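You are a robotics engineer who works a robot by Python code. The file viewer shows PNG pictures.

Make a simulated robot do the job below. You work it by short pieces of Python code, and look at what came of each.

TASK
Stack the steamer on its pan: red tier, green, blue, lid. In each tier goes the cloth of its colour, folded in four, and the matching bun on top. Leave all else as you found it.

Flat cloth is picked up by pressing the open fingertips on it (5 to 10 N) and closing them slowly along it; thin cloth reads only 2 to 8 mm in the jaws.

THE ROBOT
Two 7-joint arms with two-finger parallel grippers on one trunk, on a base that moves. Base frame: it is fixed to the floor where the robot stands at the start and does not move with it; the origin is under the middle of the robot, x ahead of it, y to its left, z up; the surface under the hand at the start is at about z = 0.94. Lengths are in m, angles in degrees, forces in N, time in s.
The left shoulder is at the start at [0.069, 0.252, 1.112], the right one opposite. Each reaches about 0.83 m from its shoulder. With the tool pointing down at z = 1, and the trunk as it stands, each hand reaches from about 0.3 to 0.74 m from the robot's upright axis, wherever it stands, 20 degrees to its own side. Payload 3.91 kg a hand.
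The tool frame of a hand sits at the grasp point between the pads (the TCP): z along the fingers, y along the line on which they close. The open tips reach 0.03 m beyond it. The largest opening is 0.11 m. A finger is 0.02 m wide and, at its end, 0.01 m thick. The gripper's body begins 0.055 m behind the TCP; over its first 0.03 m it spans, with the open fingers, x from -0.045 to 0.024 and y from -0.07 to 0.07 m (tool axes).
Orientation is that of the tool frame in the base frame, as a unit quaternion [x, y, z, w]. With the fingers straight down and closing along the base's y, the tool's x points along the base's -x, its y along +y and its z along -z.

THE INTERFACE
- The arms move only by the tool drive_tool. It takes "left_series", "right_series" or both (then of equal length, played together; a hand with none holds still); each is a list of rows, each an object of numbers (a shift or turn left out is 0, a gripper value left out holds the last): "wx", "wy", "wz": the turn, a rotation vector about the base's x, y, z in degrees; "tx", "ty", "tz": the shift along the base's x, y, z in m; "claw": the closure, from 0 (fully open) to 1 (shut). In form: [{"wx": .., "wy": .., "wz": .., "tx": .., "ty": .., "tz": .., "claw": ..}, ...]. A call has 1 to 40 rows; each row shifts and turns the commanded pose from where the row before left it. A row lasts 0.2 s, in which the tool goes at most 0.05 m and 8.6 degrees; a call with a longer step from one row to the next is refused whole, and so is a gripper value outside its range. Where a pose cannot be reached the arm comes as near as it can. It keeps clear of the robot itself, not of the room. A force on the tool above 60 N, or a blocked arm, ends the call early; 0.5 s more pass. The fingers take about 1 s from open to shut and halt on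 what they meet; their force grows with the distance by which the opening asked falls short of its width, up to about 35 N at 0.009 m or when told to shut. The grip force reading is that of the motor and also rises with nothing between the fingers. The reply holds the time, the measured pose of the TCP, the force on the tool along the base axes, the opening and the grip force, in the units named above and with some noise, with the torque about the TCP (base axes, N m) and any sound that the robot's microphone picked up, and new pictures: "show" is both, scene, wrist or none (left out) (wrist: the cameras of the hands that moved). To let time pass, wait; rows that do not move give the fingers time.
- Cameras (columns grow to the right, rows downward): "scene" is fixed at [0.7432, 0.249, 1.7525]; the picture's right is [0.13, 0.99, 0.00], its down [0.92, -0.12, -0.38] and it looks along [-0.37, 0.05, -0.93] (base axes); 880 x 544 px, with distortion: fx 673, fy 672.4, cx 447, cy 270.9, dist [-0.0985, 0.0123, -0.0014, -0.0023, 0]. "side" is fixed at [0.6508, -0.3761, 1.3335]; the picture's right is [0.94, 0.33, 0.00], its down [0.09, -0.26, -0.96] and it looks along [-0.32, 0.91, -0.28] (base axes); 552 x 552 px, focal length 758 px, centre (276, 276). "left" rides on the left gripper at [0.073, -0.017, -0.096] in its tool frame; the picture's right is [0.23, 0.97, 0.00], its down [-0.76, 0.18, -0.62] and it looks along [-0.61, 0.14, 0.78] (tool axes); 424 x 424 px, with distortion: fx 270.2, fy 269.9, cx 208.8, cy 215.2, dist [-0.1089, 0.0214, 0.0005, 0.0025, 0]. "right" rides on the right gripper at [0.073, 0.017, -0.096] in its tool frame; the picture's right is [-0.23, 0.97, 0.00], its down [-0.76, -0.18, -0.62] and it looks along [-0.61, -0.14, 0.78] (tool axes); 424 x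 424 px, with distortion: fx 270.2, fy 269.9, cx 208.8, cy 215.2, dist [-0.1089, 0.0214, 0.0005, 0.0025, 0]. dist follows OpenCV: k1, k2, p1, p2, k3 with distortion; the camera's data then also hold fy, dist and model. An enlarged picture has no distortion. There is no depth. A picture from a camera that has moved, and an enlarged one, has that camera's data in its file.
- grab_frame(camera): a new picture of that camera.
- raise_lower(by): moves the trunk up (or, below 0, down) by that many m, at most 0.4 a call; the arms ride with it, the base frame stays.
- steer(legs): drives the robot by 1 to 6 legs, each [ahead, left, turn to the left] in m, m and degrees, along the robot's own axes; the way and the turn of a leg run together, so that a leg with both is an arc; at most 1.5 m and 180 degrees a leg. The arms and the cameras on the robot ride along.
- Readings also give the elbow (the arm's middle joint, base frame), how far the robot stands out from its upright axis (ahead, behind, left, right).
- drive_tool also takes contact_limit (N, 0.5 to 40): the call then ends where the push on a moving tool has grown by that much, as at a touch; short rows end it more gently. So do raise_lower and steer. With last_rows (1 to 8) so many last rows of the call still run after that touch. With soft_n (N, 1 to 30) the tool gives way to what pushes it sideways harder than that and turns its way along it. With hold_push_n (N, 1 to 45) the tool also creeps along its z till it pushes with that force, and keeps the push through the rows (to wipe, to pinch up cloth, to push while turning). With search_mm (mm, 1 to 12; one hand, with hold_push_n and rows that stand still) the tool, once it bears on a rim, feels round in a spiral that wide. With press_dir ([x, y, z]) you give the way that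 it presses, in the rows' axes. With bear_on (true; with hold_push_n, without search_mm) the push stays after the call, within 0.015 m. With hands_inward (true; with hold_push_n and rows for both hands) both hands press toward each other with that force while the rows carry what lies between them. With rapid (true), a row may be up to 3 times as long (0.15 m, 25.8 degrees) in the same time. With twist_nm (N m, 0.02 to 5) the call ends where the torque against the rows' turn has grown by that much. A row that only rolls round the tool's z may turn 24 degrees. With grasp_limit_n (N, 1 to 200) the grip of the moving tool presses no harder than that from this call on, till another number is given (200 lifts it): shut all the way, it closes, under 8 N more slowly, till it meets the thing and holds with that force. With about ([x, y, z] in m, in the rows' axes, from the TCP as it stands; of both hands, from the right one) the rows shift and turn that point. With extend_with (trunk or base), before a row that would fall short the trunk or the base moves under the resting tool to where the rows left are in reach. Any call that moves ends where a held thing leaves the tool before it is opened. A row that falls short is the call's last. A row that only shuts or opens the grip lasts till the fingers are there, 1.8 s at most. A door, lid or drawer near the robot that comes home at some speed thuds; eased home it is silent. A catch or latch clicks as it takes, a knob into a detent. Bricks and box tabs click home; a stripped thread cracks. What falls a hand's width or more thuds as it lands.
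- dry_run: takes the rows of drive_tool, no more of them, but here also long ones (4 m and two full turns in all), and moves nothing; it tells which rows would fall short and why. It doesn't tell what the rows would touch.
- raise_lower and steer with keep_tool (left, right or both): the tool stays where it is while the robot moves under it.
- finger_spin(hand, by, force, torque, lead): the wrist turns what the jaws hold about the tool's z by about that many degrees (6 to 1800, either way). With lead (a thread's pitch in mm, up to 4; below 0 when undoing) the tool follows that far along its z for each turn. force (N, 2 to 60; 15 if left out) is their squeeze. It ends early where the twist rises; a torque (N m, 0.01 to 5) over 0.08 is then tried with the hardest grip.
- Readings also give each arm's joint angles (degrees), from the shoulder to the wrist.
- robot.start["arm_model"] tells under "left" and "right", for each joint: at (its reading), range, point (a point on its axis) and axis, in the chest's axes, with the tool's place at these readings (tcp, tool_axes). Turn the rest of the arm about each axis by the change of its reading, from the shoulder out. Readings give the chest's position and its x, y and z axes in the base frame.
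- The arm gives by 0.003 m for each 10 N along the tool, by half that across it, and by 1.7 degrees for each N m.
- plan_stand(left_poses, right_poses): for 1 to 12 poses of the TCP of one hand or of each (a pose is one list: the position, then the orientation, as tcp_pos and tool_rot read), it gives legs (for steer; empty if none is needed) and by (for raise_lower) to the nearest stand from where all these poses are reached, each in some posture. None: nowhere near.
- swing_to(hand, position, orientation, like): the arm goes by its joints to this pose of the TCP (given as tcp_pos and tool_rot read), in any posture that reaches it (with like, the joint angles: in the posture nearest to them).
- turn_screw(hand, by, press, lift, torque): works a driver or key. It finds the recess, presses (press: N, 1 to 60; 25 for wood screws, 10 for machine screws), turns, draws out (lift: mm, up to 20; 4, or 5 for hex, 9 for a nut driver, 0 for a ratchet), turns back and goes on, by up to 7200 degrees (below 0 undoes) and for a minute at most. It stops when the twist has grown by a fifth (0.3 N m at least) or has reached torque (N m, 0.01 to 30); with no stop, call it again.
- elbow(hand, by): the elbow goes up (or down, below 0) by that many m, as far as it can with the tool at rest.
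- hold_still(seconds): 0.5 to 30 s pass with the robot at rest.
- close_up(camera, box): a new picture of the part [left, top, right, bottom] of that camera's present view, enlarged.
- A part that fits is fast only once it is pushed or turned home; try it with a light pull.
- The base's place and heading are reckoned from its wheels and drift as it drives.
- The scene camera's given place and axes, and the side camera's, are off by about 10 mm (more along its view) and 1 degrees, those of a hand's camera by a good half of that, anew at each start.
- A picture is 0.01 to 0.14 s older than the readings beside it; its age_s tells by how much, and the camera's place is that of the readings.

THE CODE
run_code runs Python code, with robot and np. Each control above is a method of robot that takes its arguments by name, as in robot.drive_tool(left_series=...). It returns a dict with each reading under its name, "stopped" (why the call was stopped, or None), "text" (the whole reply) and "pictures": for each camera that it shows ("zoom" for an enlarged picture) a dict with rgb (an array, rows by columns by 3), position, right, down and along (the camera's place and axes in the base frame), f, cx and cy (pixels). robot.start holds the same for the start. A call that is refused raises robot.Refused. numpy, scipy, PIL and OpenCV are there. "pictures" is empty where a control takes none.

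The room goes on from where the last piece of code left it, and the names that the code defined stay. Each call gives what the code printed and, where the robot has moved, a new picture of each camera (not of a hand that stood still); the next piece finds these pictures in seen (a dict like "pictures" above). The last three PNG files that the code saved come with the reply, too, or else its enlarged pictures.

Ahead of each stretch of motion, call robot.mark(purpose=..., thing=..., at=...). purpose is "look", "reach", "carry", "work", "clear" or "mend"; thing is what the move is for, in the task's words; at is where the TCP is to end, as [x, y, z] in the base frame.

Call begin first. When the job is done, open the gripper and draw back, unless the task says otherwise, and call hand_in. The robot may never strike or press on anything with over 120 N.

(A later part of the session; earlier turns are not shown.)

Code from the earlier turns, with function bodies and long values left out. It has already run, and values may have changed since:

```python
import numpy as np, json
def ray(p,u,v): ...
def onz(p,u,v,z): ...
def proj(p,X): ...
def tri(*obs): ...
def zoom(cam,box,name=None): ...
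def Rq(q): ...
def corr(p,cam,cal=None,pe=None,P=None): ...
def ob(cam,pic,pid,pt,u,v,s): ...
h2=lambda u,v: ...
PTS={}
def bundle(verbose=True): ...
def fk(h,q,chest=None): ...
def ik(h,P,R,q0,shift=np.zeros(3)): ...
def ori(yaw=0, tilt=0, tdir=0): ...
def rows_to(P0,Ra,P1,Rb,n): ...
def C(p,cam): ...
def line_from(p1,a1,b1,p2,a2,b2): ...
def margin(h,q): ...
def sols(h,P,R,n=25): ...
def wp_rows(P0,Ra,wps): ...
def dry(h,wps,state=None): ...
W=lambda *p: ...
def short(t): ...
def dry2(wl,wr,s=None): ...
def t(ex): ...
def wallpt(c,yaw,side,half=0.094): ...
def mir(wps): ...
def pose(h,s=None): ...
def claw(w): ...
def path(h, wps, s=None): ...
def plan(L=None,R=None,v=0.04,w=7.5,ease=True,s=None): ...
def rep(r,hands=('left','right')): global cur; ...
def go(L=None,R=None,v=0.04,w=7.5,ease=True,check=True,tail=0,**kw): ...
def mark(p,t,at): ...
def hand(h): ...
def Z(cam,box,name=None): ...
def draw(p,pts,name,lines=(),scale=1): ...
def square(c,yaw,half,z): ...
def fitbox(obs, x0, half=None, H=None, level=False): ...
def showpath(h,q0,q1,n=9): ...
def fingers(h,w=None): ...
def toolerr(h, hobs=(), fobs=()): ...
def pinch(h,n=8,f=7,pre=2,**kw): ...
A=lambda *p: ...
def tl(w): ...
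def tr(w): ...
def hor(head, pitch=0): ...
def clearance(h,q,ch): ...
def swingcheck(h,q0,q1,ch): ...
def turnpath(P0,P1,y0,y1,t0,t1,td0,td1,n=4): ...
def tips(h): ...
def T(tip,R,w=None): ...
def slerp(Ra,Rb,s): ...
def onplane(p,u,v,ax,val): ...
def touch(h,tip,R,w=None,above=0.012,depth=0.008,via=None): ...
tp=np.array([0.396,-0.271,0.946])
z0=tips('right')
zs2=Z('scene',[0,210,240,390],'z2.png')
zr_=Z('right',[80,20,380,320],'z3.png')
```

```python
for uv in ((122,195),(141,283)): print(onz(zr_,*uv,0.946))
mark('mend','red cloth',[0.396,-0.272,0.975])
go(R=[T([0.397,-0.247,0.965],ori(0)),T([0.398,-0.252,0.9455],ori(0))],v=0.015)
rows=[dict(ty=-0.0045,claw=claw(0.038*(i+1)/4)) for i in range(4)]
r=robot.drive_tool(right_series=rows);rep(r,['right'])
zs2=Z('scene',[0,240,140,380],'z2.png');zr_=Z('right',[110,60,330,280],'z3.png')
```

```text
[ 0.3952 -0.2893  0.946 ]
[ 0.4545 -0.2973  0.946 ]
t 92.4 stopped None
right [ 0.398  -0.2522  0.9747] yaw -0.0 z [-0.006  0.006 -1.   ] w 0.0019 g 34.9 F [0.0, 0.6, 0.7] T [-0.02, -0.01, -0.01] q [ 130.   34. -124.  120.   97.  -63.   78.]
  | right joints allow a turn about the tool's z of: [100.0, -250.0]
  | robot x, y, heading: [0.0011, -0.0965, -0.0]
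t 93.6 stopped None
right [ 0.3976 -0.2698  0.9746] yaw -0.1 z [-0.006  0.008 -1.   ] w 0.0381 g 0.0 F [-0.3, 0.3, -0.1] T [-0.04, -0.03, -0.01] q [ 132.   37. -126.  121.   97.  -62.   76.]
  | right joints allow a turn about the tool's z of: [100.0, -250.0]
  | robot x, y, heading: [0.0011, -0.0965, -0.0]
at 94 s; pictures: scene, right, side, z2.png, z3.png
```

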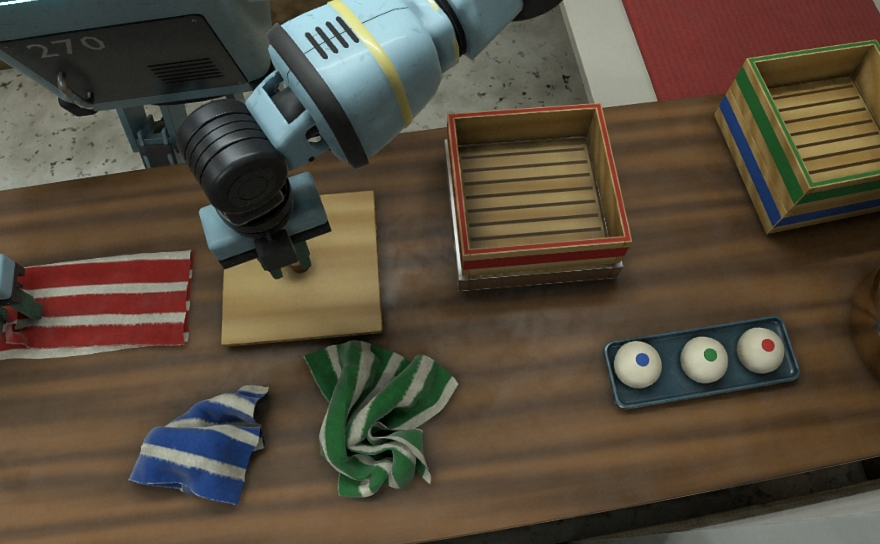

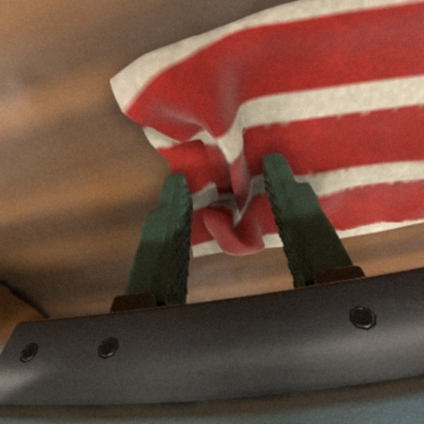

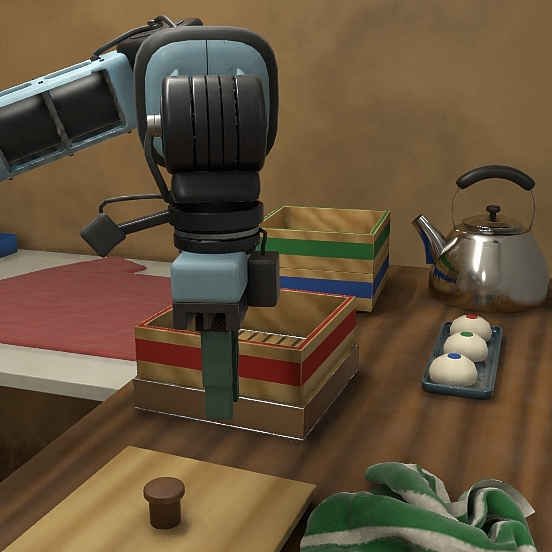

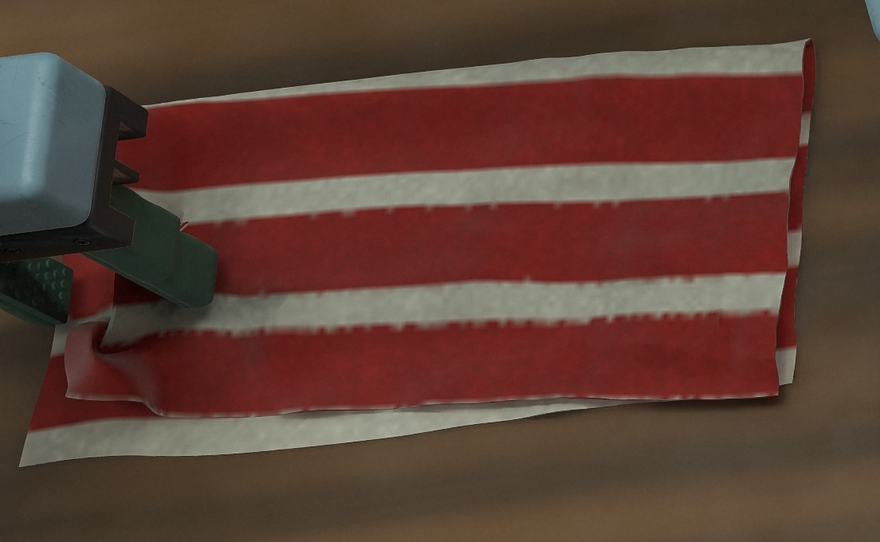

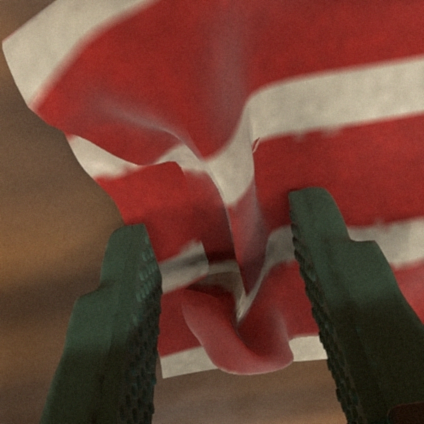

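```python
mark('mend','red cloth',[0.397,-0.265,0.97])
go(R=[T([0.397,-0.265,0.9445],ori(0),0.036),T([0.397,-0.265,0.936],ori(0))],v=0.004,contact_limit=3,check=False,ease=False)
pinch('right',n=7)
z0=tips('right')
mark('work','red cloth',[0.397,-0.24,1.03])
go(R=[T(z0+[0,0.003,0.02],ori(0)),T(z0+[0,0.024,0.058],ori(0))],v=0.015,tail=2)
zs2=Z('scene',[0,210,240,390],'z2.png');zr_=Z('right',[80,20,380,320],'z3.png')
```

```text
t 95.1 stopped stopped in row 4 (right hand): the force on the tool changed by as much as was asked; the commanded pose now lies on the row's line, as far along as the tool got
right [ 0.3972 -0.2644  0.9706] yaw -0.0 z [ 0.002 -0.004 -1.   ] w 0.0348 g 0.1 F [-0.1, 0.1, 0.6] T [-0.03, -0.01, -0.01] q [ 131.   35. -126.  121.   96.  -62.   78.]
  | right joints allow a turn about the tool's z of: [100.0, -250.0]
  | robot x, y, heading: [0.0011, -0.0965, -0.0]
  | stopped in row 4 (right hand): the force on the tool changed by as much as was asked; the commanded pose now lies on the row's line, as far along as the tool got
t 98.0 stopped None
right [ 0.3974 -0.2651  0.9702] yaw 0.1 z [ 0.004 -0.004 -1.   ] w 0.0022 g 34.5 F [-0.8, -1.0, 7.5] T [0.01, 0.0, 0.0] q [ 131.   36. -126.  120.   95.  -62.   78.]
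  | right joints allow a turn about the tool's z of: [100.0, -250.0]
  | robot x, y, heading: [0.0011, -0.0965, -0.0]
t 99.8 stopped None
right [ 0.3975 -0.241   1.026 ] yaw 0.0 z [-0.004 -0.002 -1.   ] w 0.0022 g 34.4 F [-0.3, 0.2, -0.2] T [-0.01, -0.04, -0.01] q [ 135.   34. -120.  120.  104.  -68.   77.]
  | right joints allow a turn about the tool's z of: [110.0, -250.0]
  | robot x, y, heading: [0.0011, -0.0965, -0.0]
at 100 s; pictures: scene, right, side, z2.png, z3.png
```

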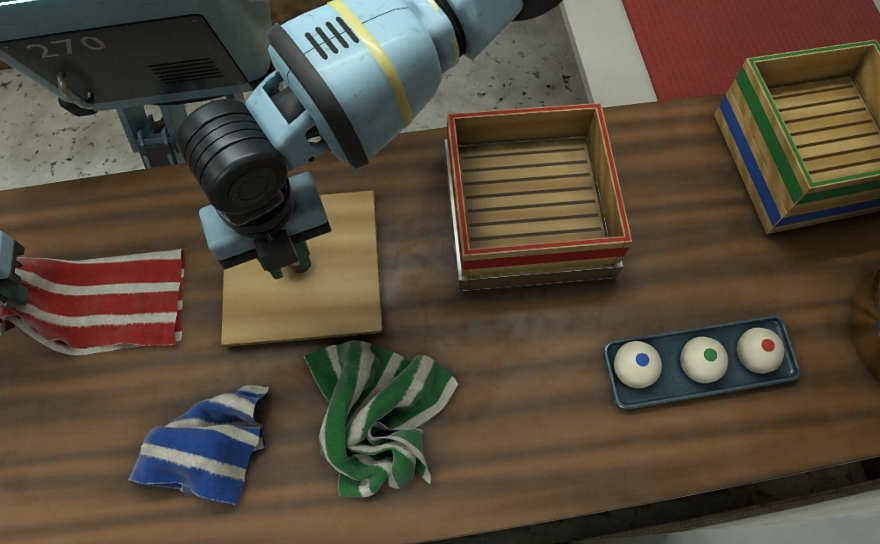

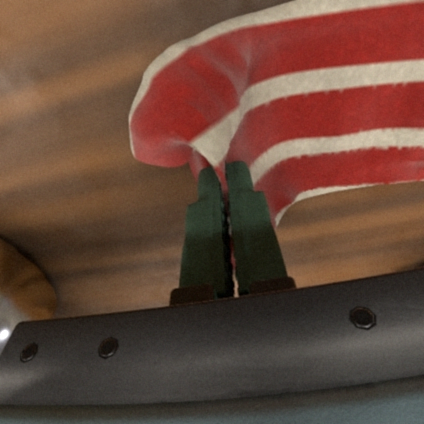

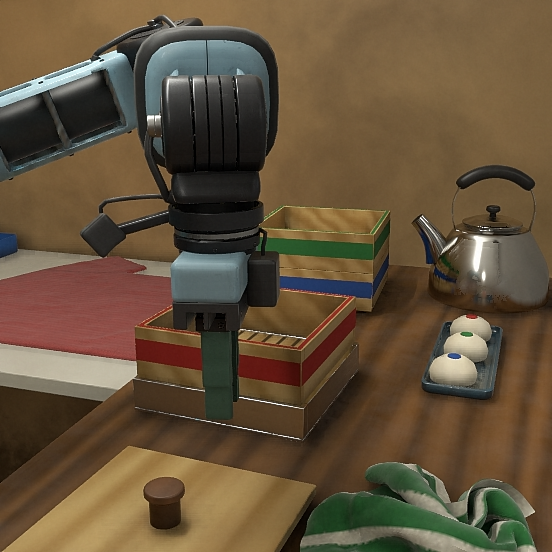

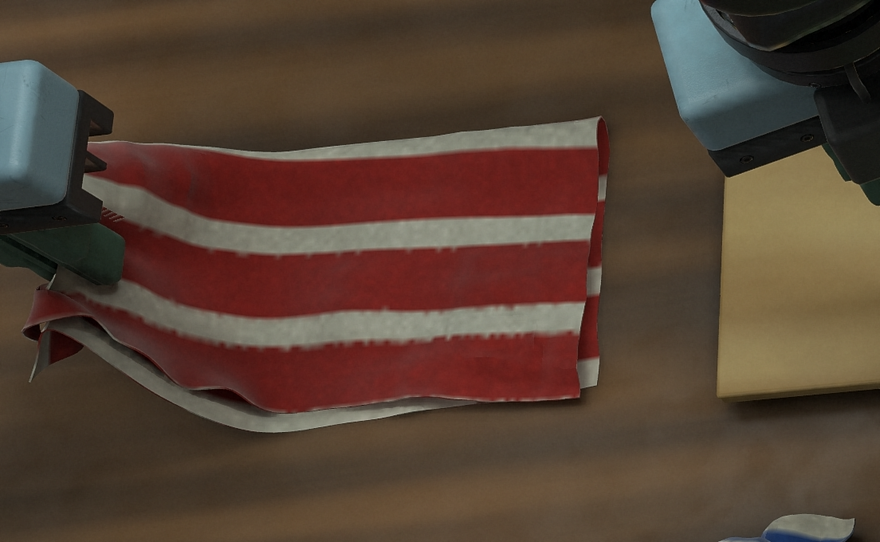

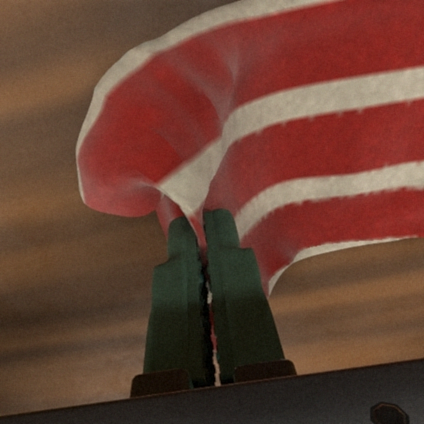

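```python
for uv in ((598,386),(580,398),(607,135),(600,118)): print(onz(zs2,*uv,0.949))
def foldpath(tilt):
    return [T([0.398,-0.21,1.015],ori(0,tilt*.2,-90)),T([0.399,-0.165,1.018],ori(0,tilt*.5,-90)),T([0.40,-0.12,0.992],ori(0,tilt*.85,-90)),T([0.40,-0.10,0.962],ori(0,tilt,-90))]
for tilt in (30,40,50):
    wr=foldpath(tilt)+[T([0.40,-0.05,0.975],ori(0,tilt,-90))]
    wl=[([0.43,0.19,1.11],ori(10))]+[([0.43,0.25,1.12],ori(10))]*4
    print(tilt,short(dry2([w[:2] for w in wl],[w[:2] for w in wr])))
```

```text
[ 0.4581 -0.0485  0.949 ]
[ 0.4624 -0.056   0.949 ]
[ 0.3402 -0.0467  0.949 ]
[ 0.3313 -0.05    0.949 ]
30 ok
40  row 5 (row 5: the arm would meet the robot's body; short by 0.025 m and 0.0 degrees; no clear posture reaches the last pose from here; it does with t
50  row 4, 5 (row 4: the arm would meet the robot's body; short by 0.02 m and 4.0 degrees; no clear posture reaches the last pose from here; it does with
at 100 s; pictures: scene, side
```

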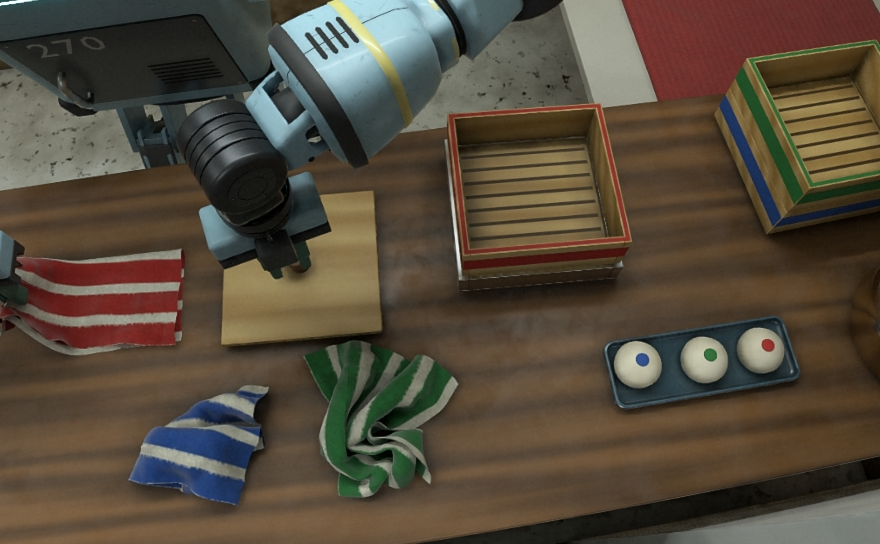

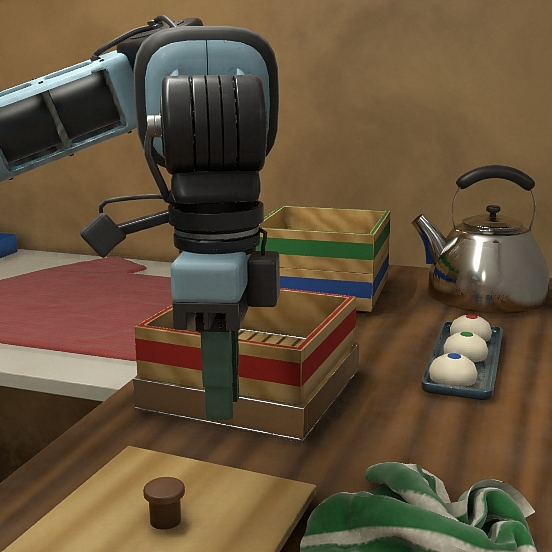

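```python
wr=foldpath(35)
wl=[([0.43,0.15,1.10],ori(10)),([0.43,0.19,1.10],ori(5)),([0.43,0.21,1.10],ori(0)),([0.43,0.215,1.10],ori(0))]
mark('work','red cloth',wr[-1][0])
go(L=wl,R=wr,v=0.018,w=5,tail=2)
zs2=Z('scene',[0,210,240,390],'z2.png');zr_=Z('right',[60,20,360,320],'z3.png')
```

```text
t 102.8 stopped None
left [0.4299 0.2146 1.1002] yaw -0.1 z [ 0.  0. -1.] w 0.0216 g 0.0 F [0.0, -0.1, 0.0] T [0.01, 0.0, 0.01] q [ 138.   61. -113.  114.  -75.   88. -130.]
right [ 0.3999 -0.083   0.9864] yaw -0.1 z [ 0.004 -0.572 -0.82 ] w 0.0022 g 35.0 F [-0.6, 0.0, 0.1] T [0.06, -0.06, 0.02] q [ 124.  -14. -120.   82.  110.  -96.   86.]
  | left joints allow a turn about the tool's z of: [40.0, -310.0]
  | right joints allow a turn about the tool's z of: [0.0, -260.0]
  | robot x, y, heading: [0.0011, -0.0965, -0.0]
at 103 s; pictures: scene, right, left, side, z2.png, z3.png
```

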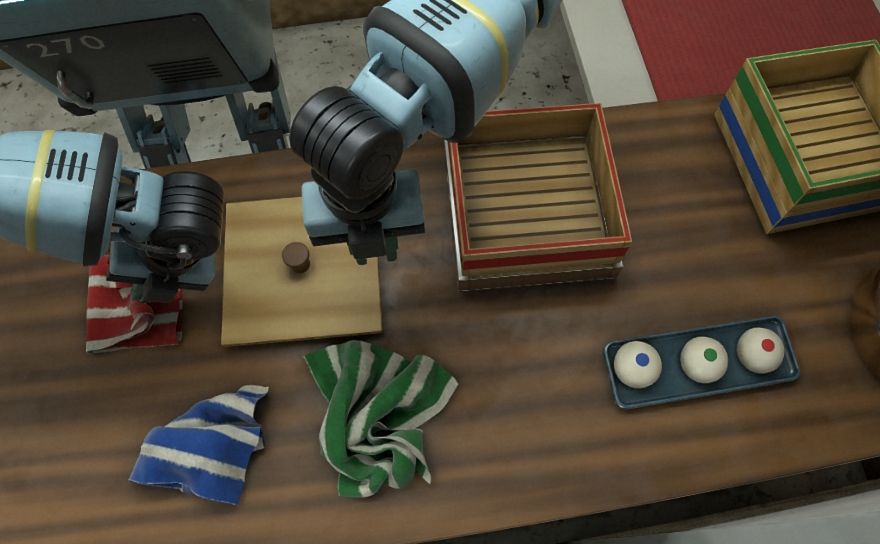

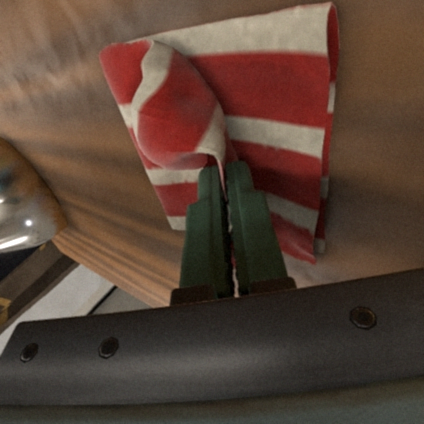

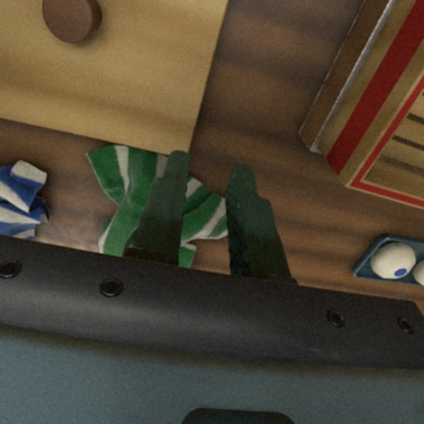

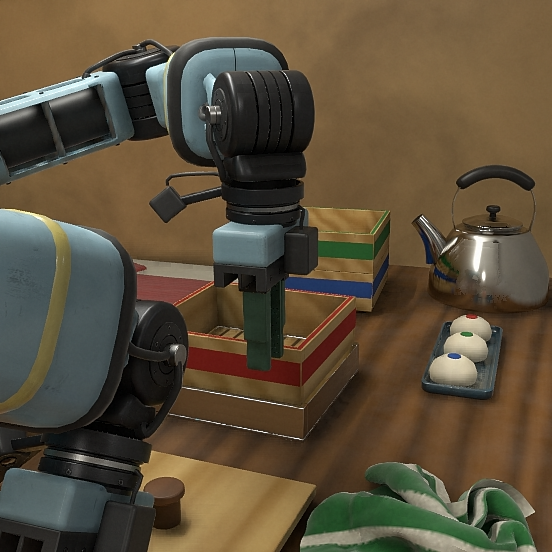

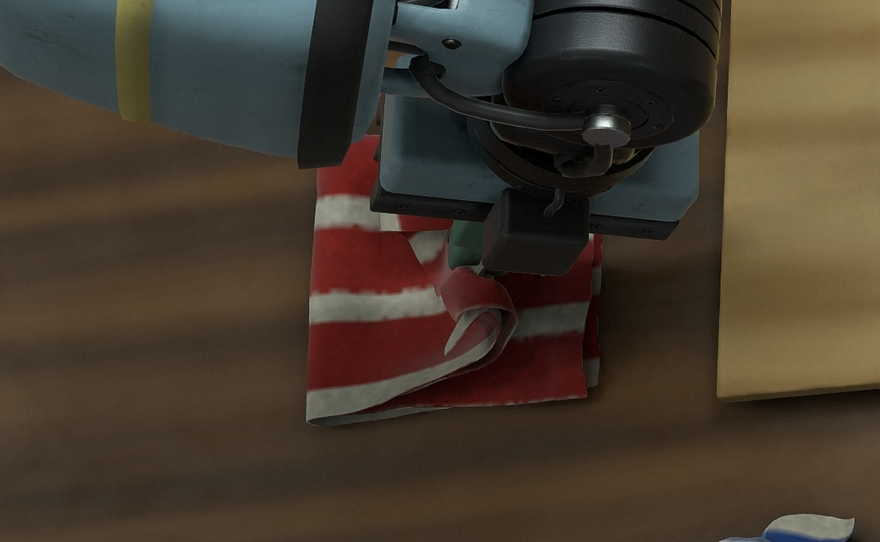

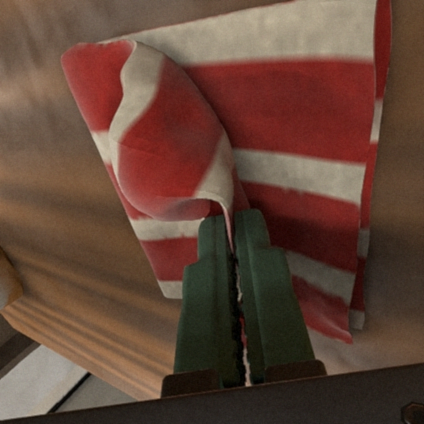

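```python
mark('work','red cloth',[0.40,-0.03,1.0])
t0=tips('right')
r=robot.drive_tool(right_series=[dict(tz=0.001,claw=claw(0.015)),dict(tz=0.001,claw=claw(0.028))]);cur=r
go(R=[T([0.40,-0.07,0.965],ori(0,25,-90)),T([0.40,-0.03,0.966],ori(0,12,-90)),T([0.40,-0.015,1.01],ori(0,0,-90))],v=0.015,tail=1)
zs2=Z('scene',[0,210,240,390],'z2.png');zr_=Z('right',[0,0,300,300],'z3.png')
```

```text
t 105.6 stopped None
right [ 0.4001 -0.0147  1.041 ] yaw -0.2 z [ 0.     0.002 -1.   ] w 0.0281 g 0.1 F [-0.3, 0.0, -0.3] T [0.01, -0.04, 0.0] q [ 126.   -1. -104.   91.  108.  -75.   88.]
  | right joints allow a turn about the tool's z of: [90.0, -260.0]
  | robot x, y, heading: [0.0011, -0.0965, -0.0]
at 106 s; pictures: scene, right, side, z2.png, z3.png
```

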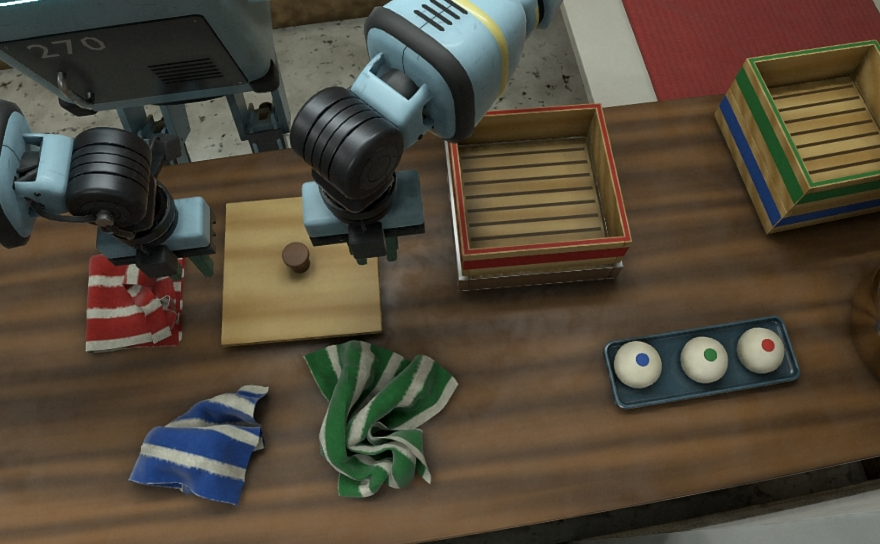

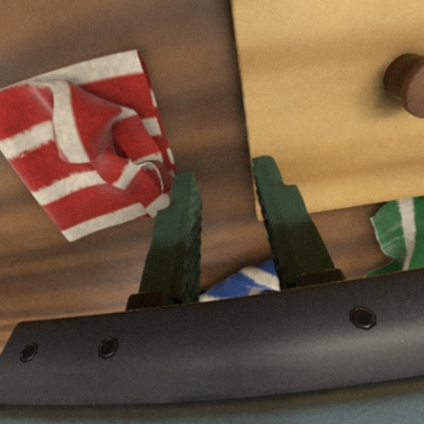

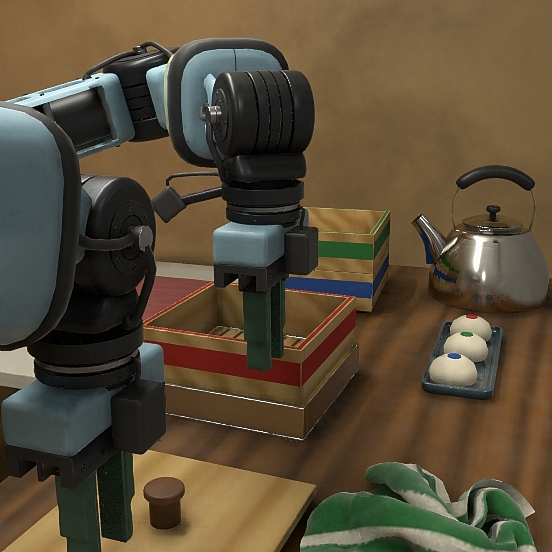

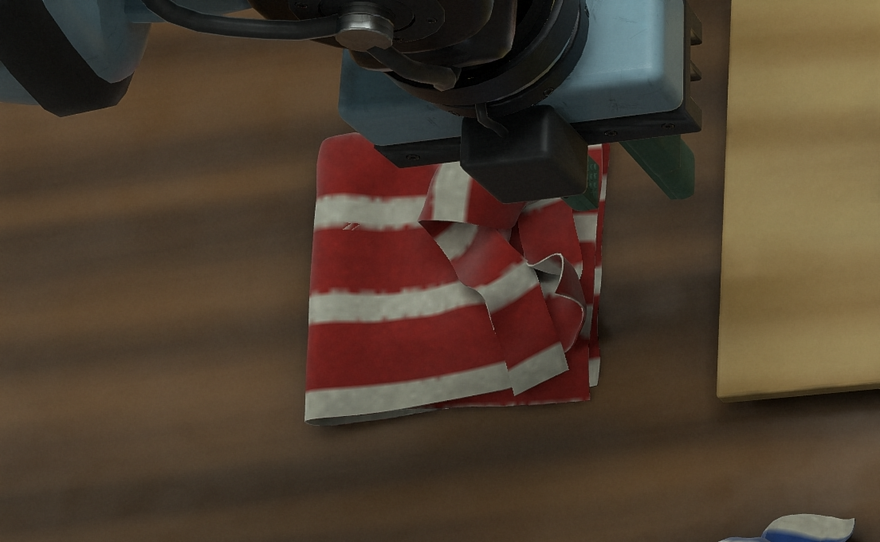

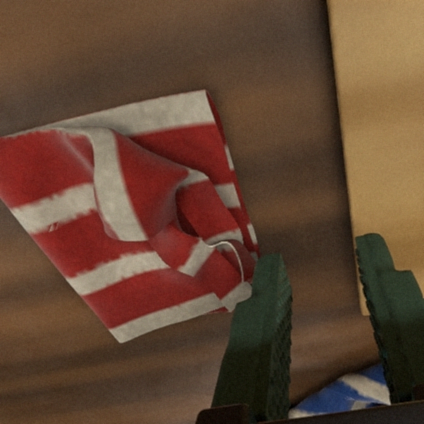

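```python
za=Z('scene',[90,255,190,355],'z1.png');zb_=Z('right',[20,50,190,220],'z2.png')
print(tri((zs2,419,222),(zr_,121,240)))
print(tri((zs2,567,370),(zr_,232,310)))
```

```text
(array([ 0.3846, -0.1135,  0.9754]), [0.001948700367291502, 0.001948700367291528])
(array([ 0.4502, -0.0699,  0.9569]), [0.010465040670929212, 0.010465040670929083])
at 106 s; pictures: z1.png, z2.png
```

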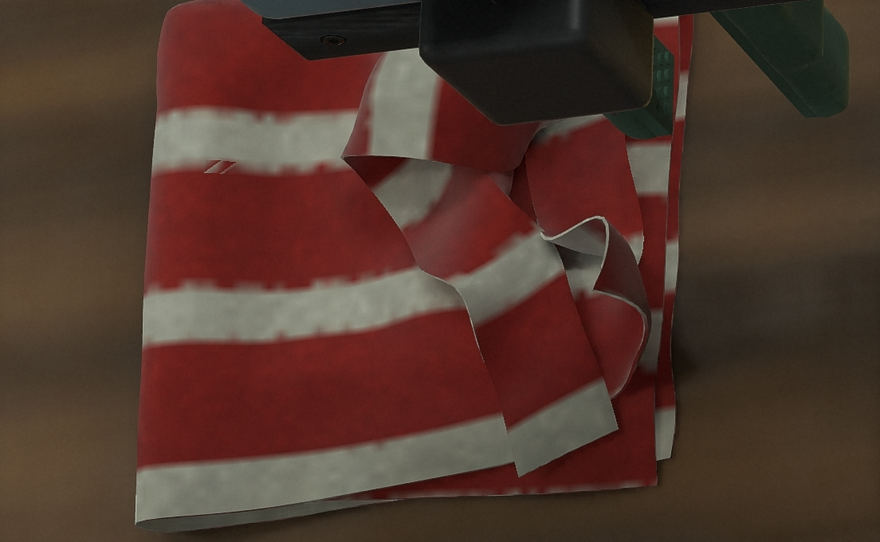

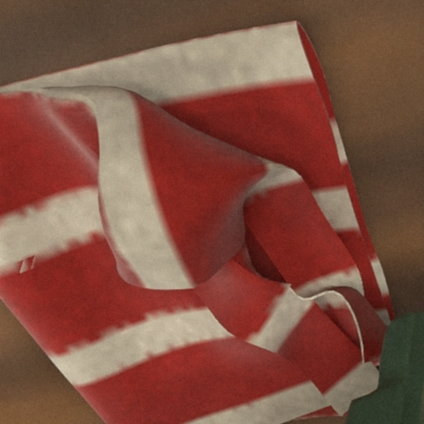

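```python
hr=hand('right')
eR=toolerr('right',[(hr,PTS['lidD'],258,220),(hr,PTS['knob'],430,88),(zr_,onz(zs2,305,421,0.95),120,342),(zr_,[0.3313,-0.05,0.949],205,90),(zr_,onz(zs2,310,294,0.956),70,279)][:1]+[(zr_,onz(zs2,305,421,0.95),120,342),(zr_,[0.3313,-0.05,0.949],205,90),(zr_,onz(zs2,310,294,0.956),70,279)])
def shifted(p,e):
    q=dict(p);q['position']=np.array(p['position'])+e;return q
zbS=shifted(zb_,eR)
for nm,a,b_ in (('K',(343,157),(130,287)),('w/r',(430,161),(193,288)),('W1',(520,475),(341,415)),('4fold',(545,235),(290,284)),('wst',(420,268),(226,335)),('body',(365,112),(98,186))):
    print(nm,tri((za,*a),(zbS,*b_)))
```

```text
e [-0.0066  0.0029  0.0023] res mm [ 1.8  2.2 -0.1 -4.2  0.3  1.7 -1.7  0.4]
K (array([ 0.38  , -0.1193,  0.9685]), [1.0968838061904054e-05, 1.0968838061901113e-05])
w/r (array([ 0.384 , -0.0994,  0.9698]), [0.0009758732831246465, 0.0009758732831247495])
W1 (array([ 0.4562, -0.085 ,  0.9464]), [0.0004800494669289162, 0.0004800494669288532])
4fold (array([ 0.3978, -0.0802,  0.9493]), [0.0006640917087988715, 0.0006640917087988346])
wst (array([ 0.4063, -0.1047,  0.9588]), [0.00031479697765975334, 0.00031479697765978576])
body (array([ 0.3563, -0.1274,  0.9424]), [0.00045039957748753385, 0.00045039957748748116])
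at 106 s; pictures: none, as the robot has not moved
```

```python
K=np.array([0.380,-0.1193,0.9685])-eR
Rk=ori(45,50,135);hd=np.array([-0.7071,0.7071,0]);up=Rk[:,1];print(up)
def ktip(s,z): 
    p=K+hd*s;p[2]=z;return p+0.015*up
pre=ktip(-0.014,0.958)
mark('mend','red cloth',pre-0.03*Rk[:,2])
go(R=[T([0.405,-0.09,1.02],ori(22,25,135),0.03),T(pre+[0.012,-0.012,0.03],Rk),T(pre,Rk)],v=0.025,w=8)
zs2=Z('scene',[40,230,240,380],'z2.png');zr_=Z('right',[110,60,350,300],'z3.png');print(cur['right_elbow'])
```

```text
[-0.4545  0.4545  0.766 ]
t 108.1 stopped None
right [ 0.4059 -0.1421  0.9884] yaw 44.7 z [-0.542  0.538 -0.645] w 0.0311 g 0.2 F [0.7, 0.5, 0.3] T [-0.06, 0.04, 0.11] q [ 94.  31. -87.  92. 127. -76.   8.]
  | right joints allow a turn about the tool's z of: [190.0, -190.0]
  | robot x, y, heading: [0.0011, -0.0965, -0.0]
[0.332, -0.496, 1.1367]
at 108 s; pictures: scene, right, side, z2.png, z3.png
```

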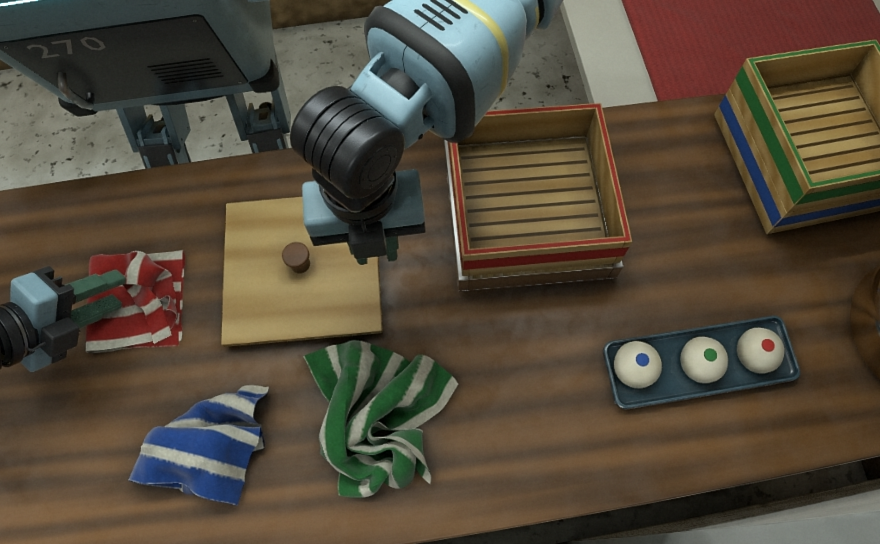

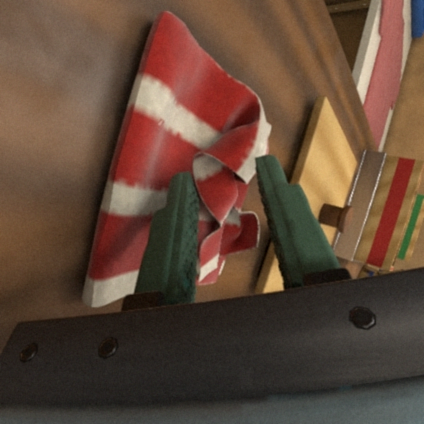

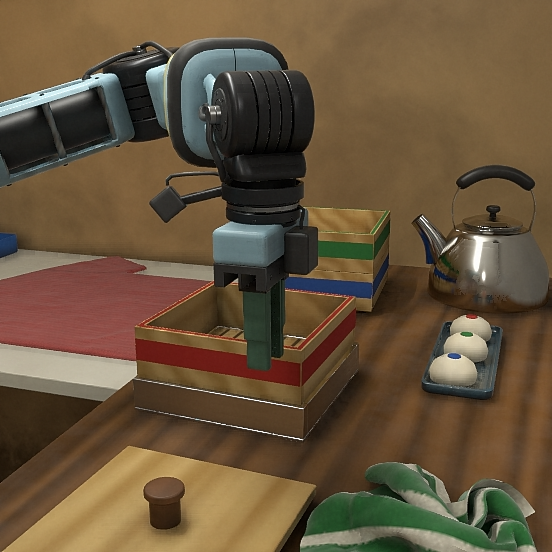

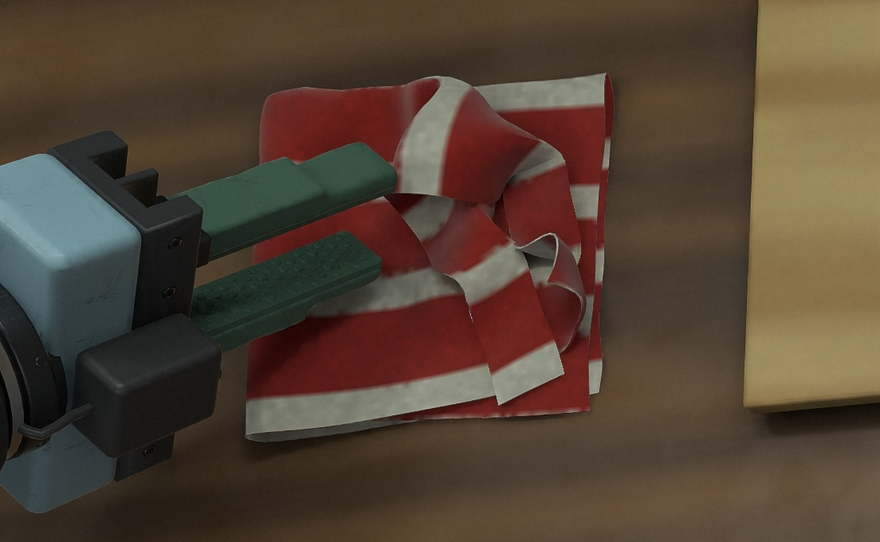

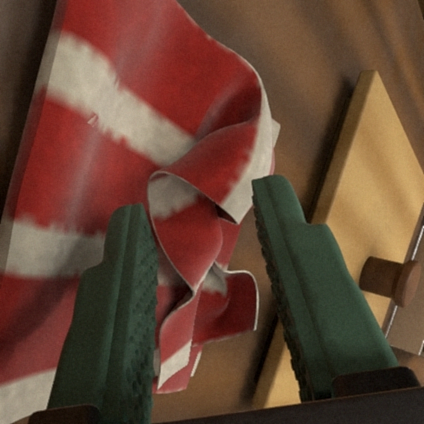

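```python
P,R=pose('right')
eR2=toolerr('right',[(zr_,onz(zs2,246,439,0.947),-3,0)][:0]+[(zr_,PTS['lidA'],371,70),(zr_,PTS['knob'],411,284)],[(zs2,[0.009,-0.0155,0.03],346,231),(zs2,[-0.009,-0.0155,0.03],380,258)])
for nm,a,b_,c in (('K',(343,157),(130,287),(151,178)),('w/r',(430,161),(193,288),(222,209)),('wst',(420,268),(226,335),(193,290)),('W1',(520,475),(341,415),(160,385)),('R1',(594,290),None,(255,330))):
    o=[(za,*a),(shifted(zr_,eR2),*c)]+([(zbS,*b_)] if b_ else [])
    X,e=tri(*o);print(nm,X,np.round(e,4),'tool',R.T@(X-eR2-P))
print(proj(za,onplane(shifted(zr_,eR2),238,222,0,0.384)),onplane(shifted(zr_,eR2),238,222,0,0.384))
```

```text
e [-0.0009  0.0056  0.0063] res mm [ 2.1 -0.2 -1.5 -0.7 -0.1 -1.   0.1 -0.2]
K [ 0.3798 -0.1253  0.9589] [0.0044 0.0029 0.0033] tool [ 0.0097 -0.0108  0.0428]
w/r [ 0.3833 -0.1003  0.9683] [0.0012 0.0012 0.0015] tool [-0.0104  0.0062  0.0483]
wst [ 0.4084 -0.1018  0.9646] [0.0004 0.0042 0.0045] tool [-0.0271 -0.0087  0.0362]
W1 [ 0.4558 -0.0834  0.9498] [0.0016 0.0015 0.0019] tool [-0.0737 -0.033   0.03  ]
R1 [ 0.4233 -0.0583  0.9727] [0.0001 0.0001] tool [-0.0684  0.0107  0.0464]
[[477.7767 156.9979]] [ 0.384  -0.0881  0.9679]
at 108 s; pictures: none, as the robot has not moved
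```

```python
tp=np.array([0.372,-0.119,0.949])
mark('mend','red cloth',tp+[0,0,0.03])
t0=tips('right')
go(R=[T(t0+[0,0,0.022],ori(35,38,135),0.036),T(tp+[0.003,-0.002,0.042],ori(8,8,135)),T(tp+[0,0,0.028],ori(0)),T(tp,ori(0))],v=0.018,w=8)
zs2=Z('scene',[40,230,240,380],'z2.png');zr_=Z('right',[110,60,350,300],'z3.png')
```

```text
t 110.8 stopped None
right [ 0.3713 -0.1189  0.9792] yaw 0.2 z [ 0.002  0.    -1.   ] w 0.0362 g 0.0 F [-0.1, 0.3, 0.1] T [-0.02, -0.01, -0.01] q [ 121.   15. -110.  113.   95.  -70.   94.]
  | right joints allow a turn about the tool's z of: [80.0, -260.0]
  | robot x, y, heading: [0.0011, -0.0965, -0.0]
at 111 s; pictures: scene, right, side, z2.png, z3.png
```

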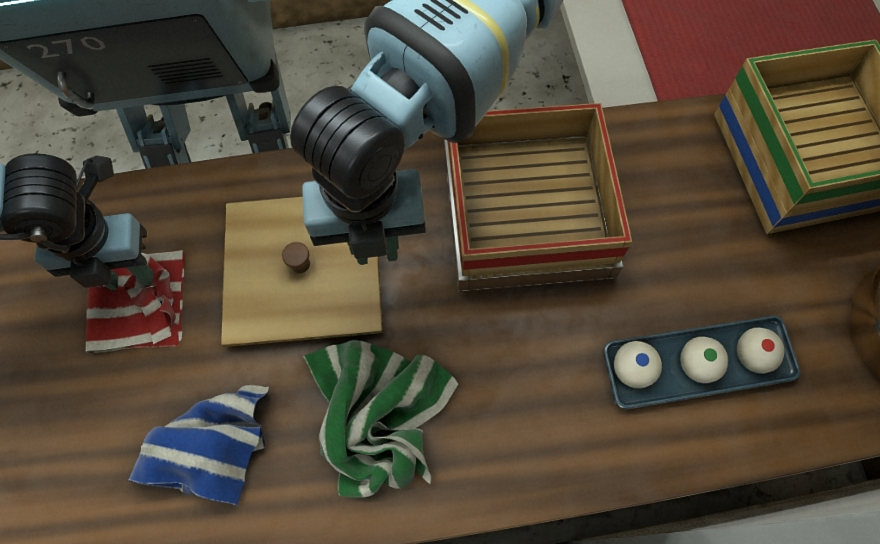

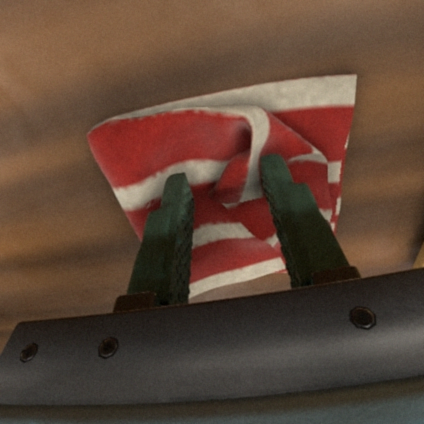

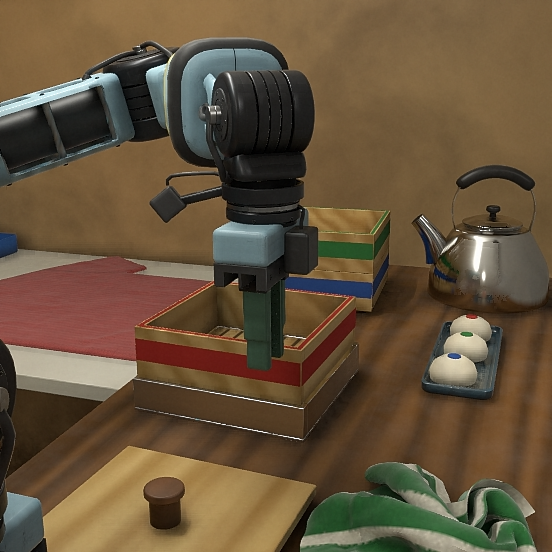

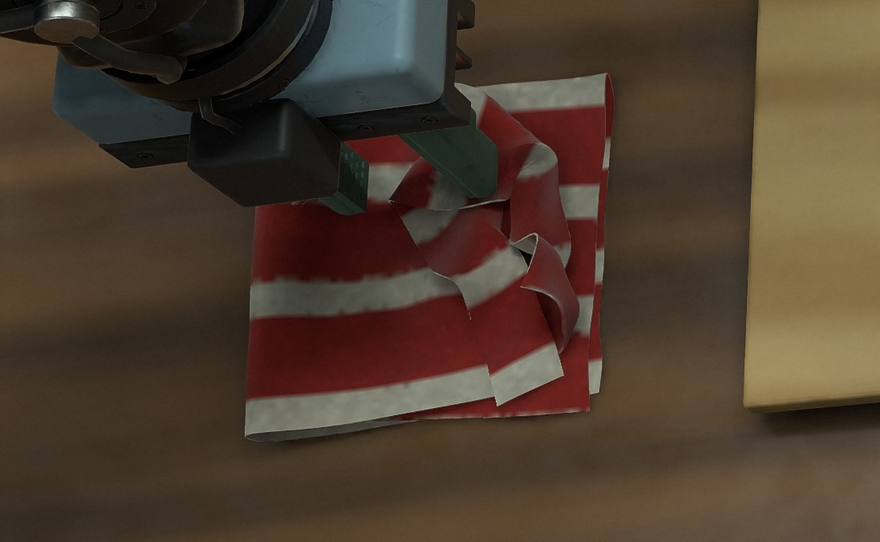

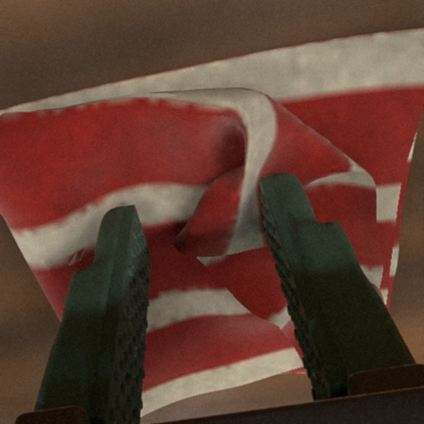

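```python
r=robot.drive_tool(right_series=[dict(tz=-0.0003,claw=claw(0.036*(1-(i+1)/5))) for i in range(5)]+[dict(claw=1.0)]);rep(r,['right'])
go(R=[T([0.368,-0.113,0.97],ori(8)),T([0.362,-0.10,0.995],ori(30))],v=0.015,tail=1)
zs2=Z('scene',[40,230,240,380],'z2.png');zr_=Z('right',[80,30,380,330],'z3.png')
```

```text
t 113.2 stopped None
right [ 0.3715 -0.119   0.9774] yaw 0.2 z [ 0.004  0.002 -1.   ] w 0.0019 g 33.3 F [-0.1, 0.4, 0.7] T [-0.03, -0.03, 0.0] q [ 121.   15. -110.  113.   95.  -70.   94.]
  | right joints allow a turn about the tool's z of: [80.0, -260.0]
  | robot x, y, heading: [0.0011, -0.0965, -0.0]
t 114.8 stopped None
right [ 0.3628 -0.1004  1.0252] yaw 30.0 z [-0.001 -0.002 -1.   ] w 0.0019 g 33.5 F [-0.2, 0.2, -0.2] T [-0.02, -0.03, -0.04] q [ 124.   13. -104.  112.  101.  -75.   65.]
  | right joints allow a turn about the tool's z of: [110.0, -230.0]
  | robot x, y, heading: [0.0011, -0.0965, -0.0]
at 115 s; pictures: scene, right, side, z2.png, z3.png
```

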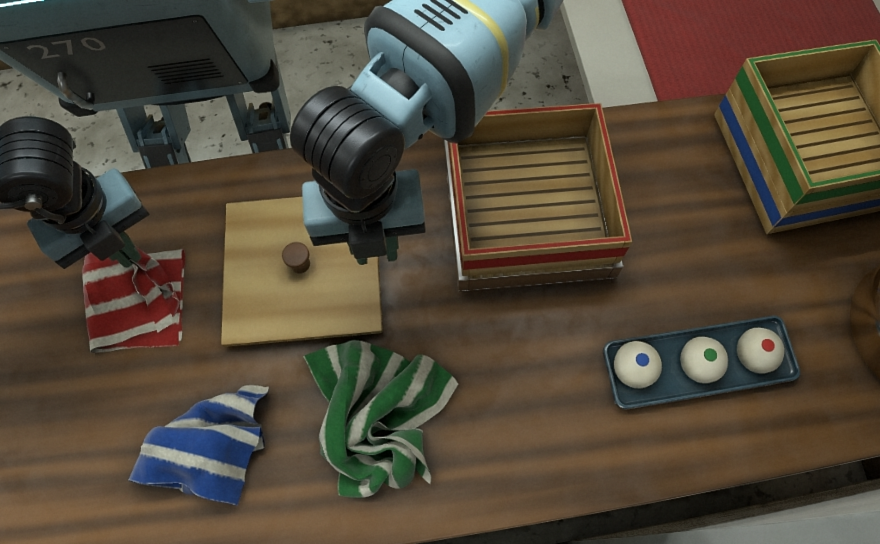

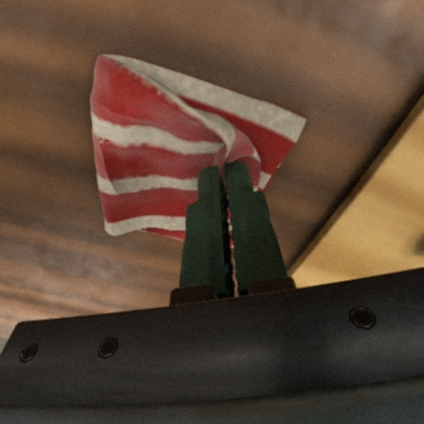

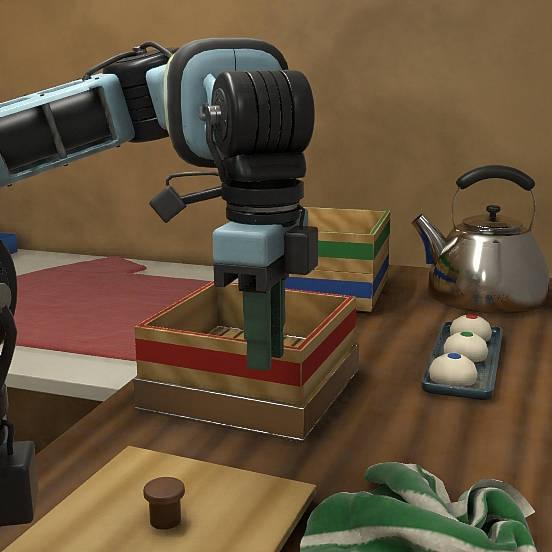

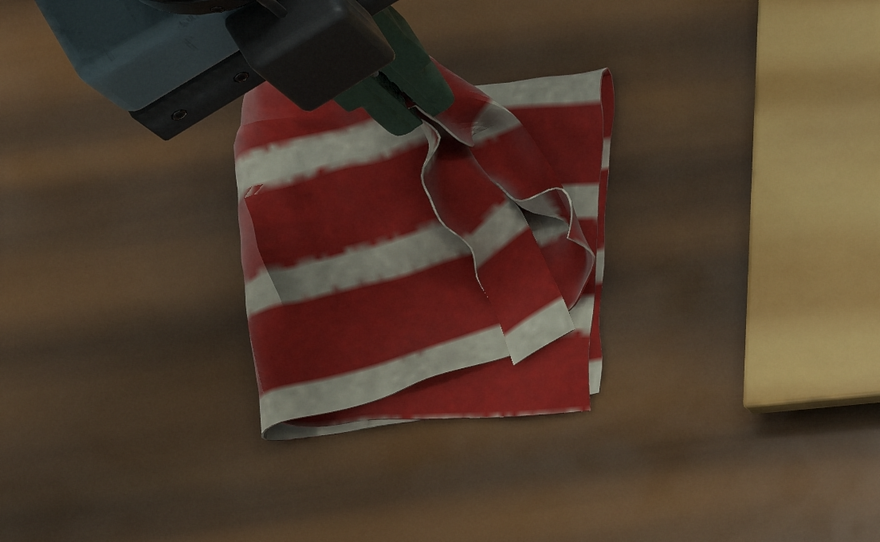

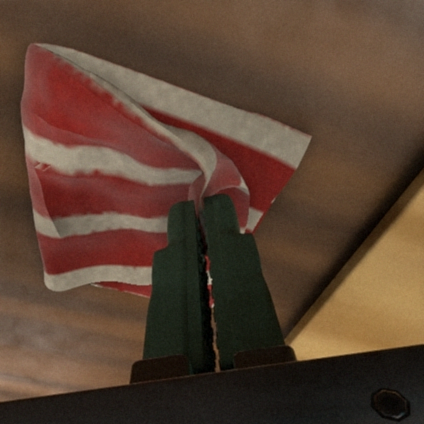

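```python
mark('mend','red cloth',[0.352,-0.062,0.985])
go(R=[T([0.357,-0.072,0.985],ori(60,5,0)),T([0.353,-0.062,0.957],ori(85,12,0))],v=0.015,tail=1)
zs2=Z('scene',[40,230,240,380],'z2.png');zr_=Z('right',[30,30,330,330],'z3.png')
```

```text
t 117.0 stopped None
right [ 0.3462 -0.0607  0.9862] yaw 84.9 z [ 0.21   0.001 -0.978] w 0.0019 g 33.5 F [0.0, 0.1, -0.1] T [0.01, 0.0, -0.03] q [ 122.    4. -108.  115.   84.  -73.   27.]
  | right joints allow a turn about the tool's z of: [160.0, -200.0]
  | robot x, y, heading: [0.0011, -0.0965, -0.0]
at 117 s; pictures: scene, right, side, z2.png, z3.png
```

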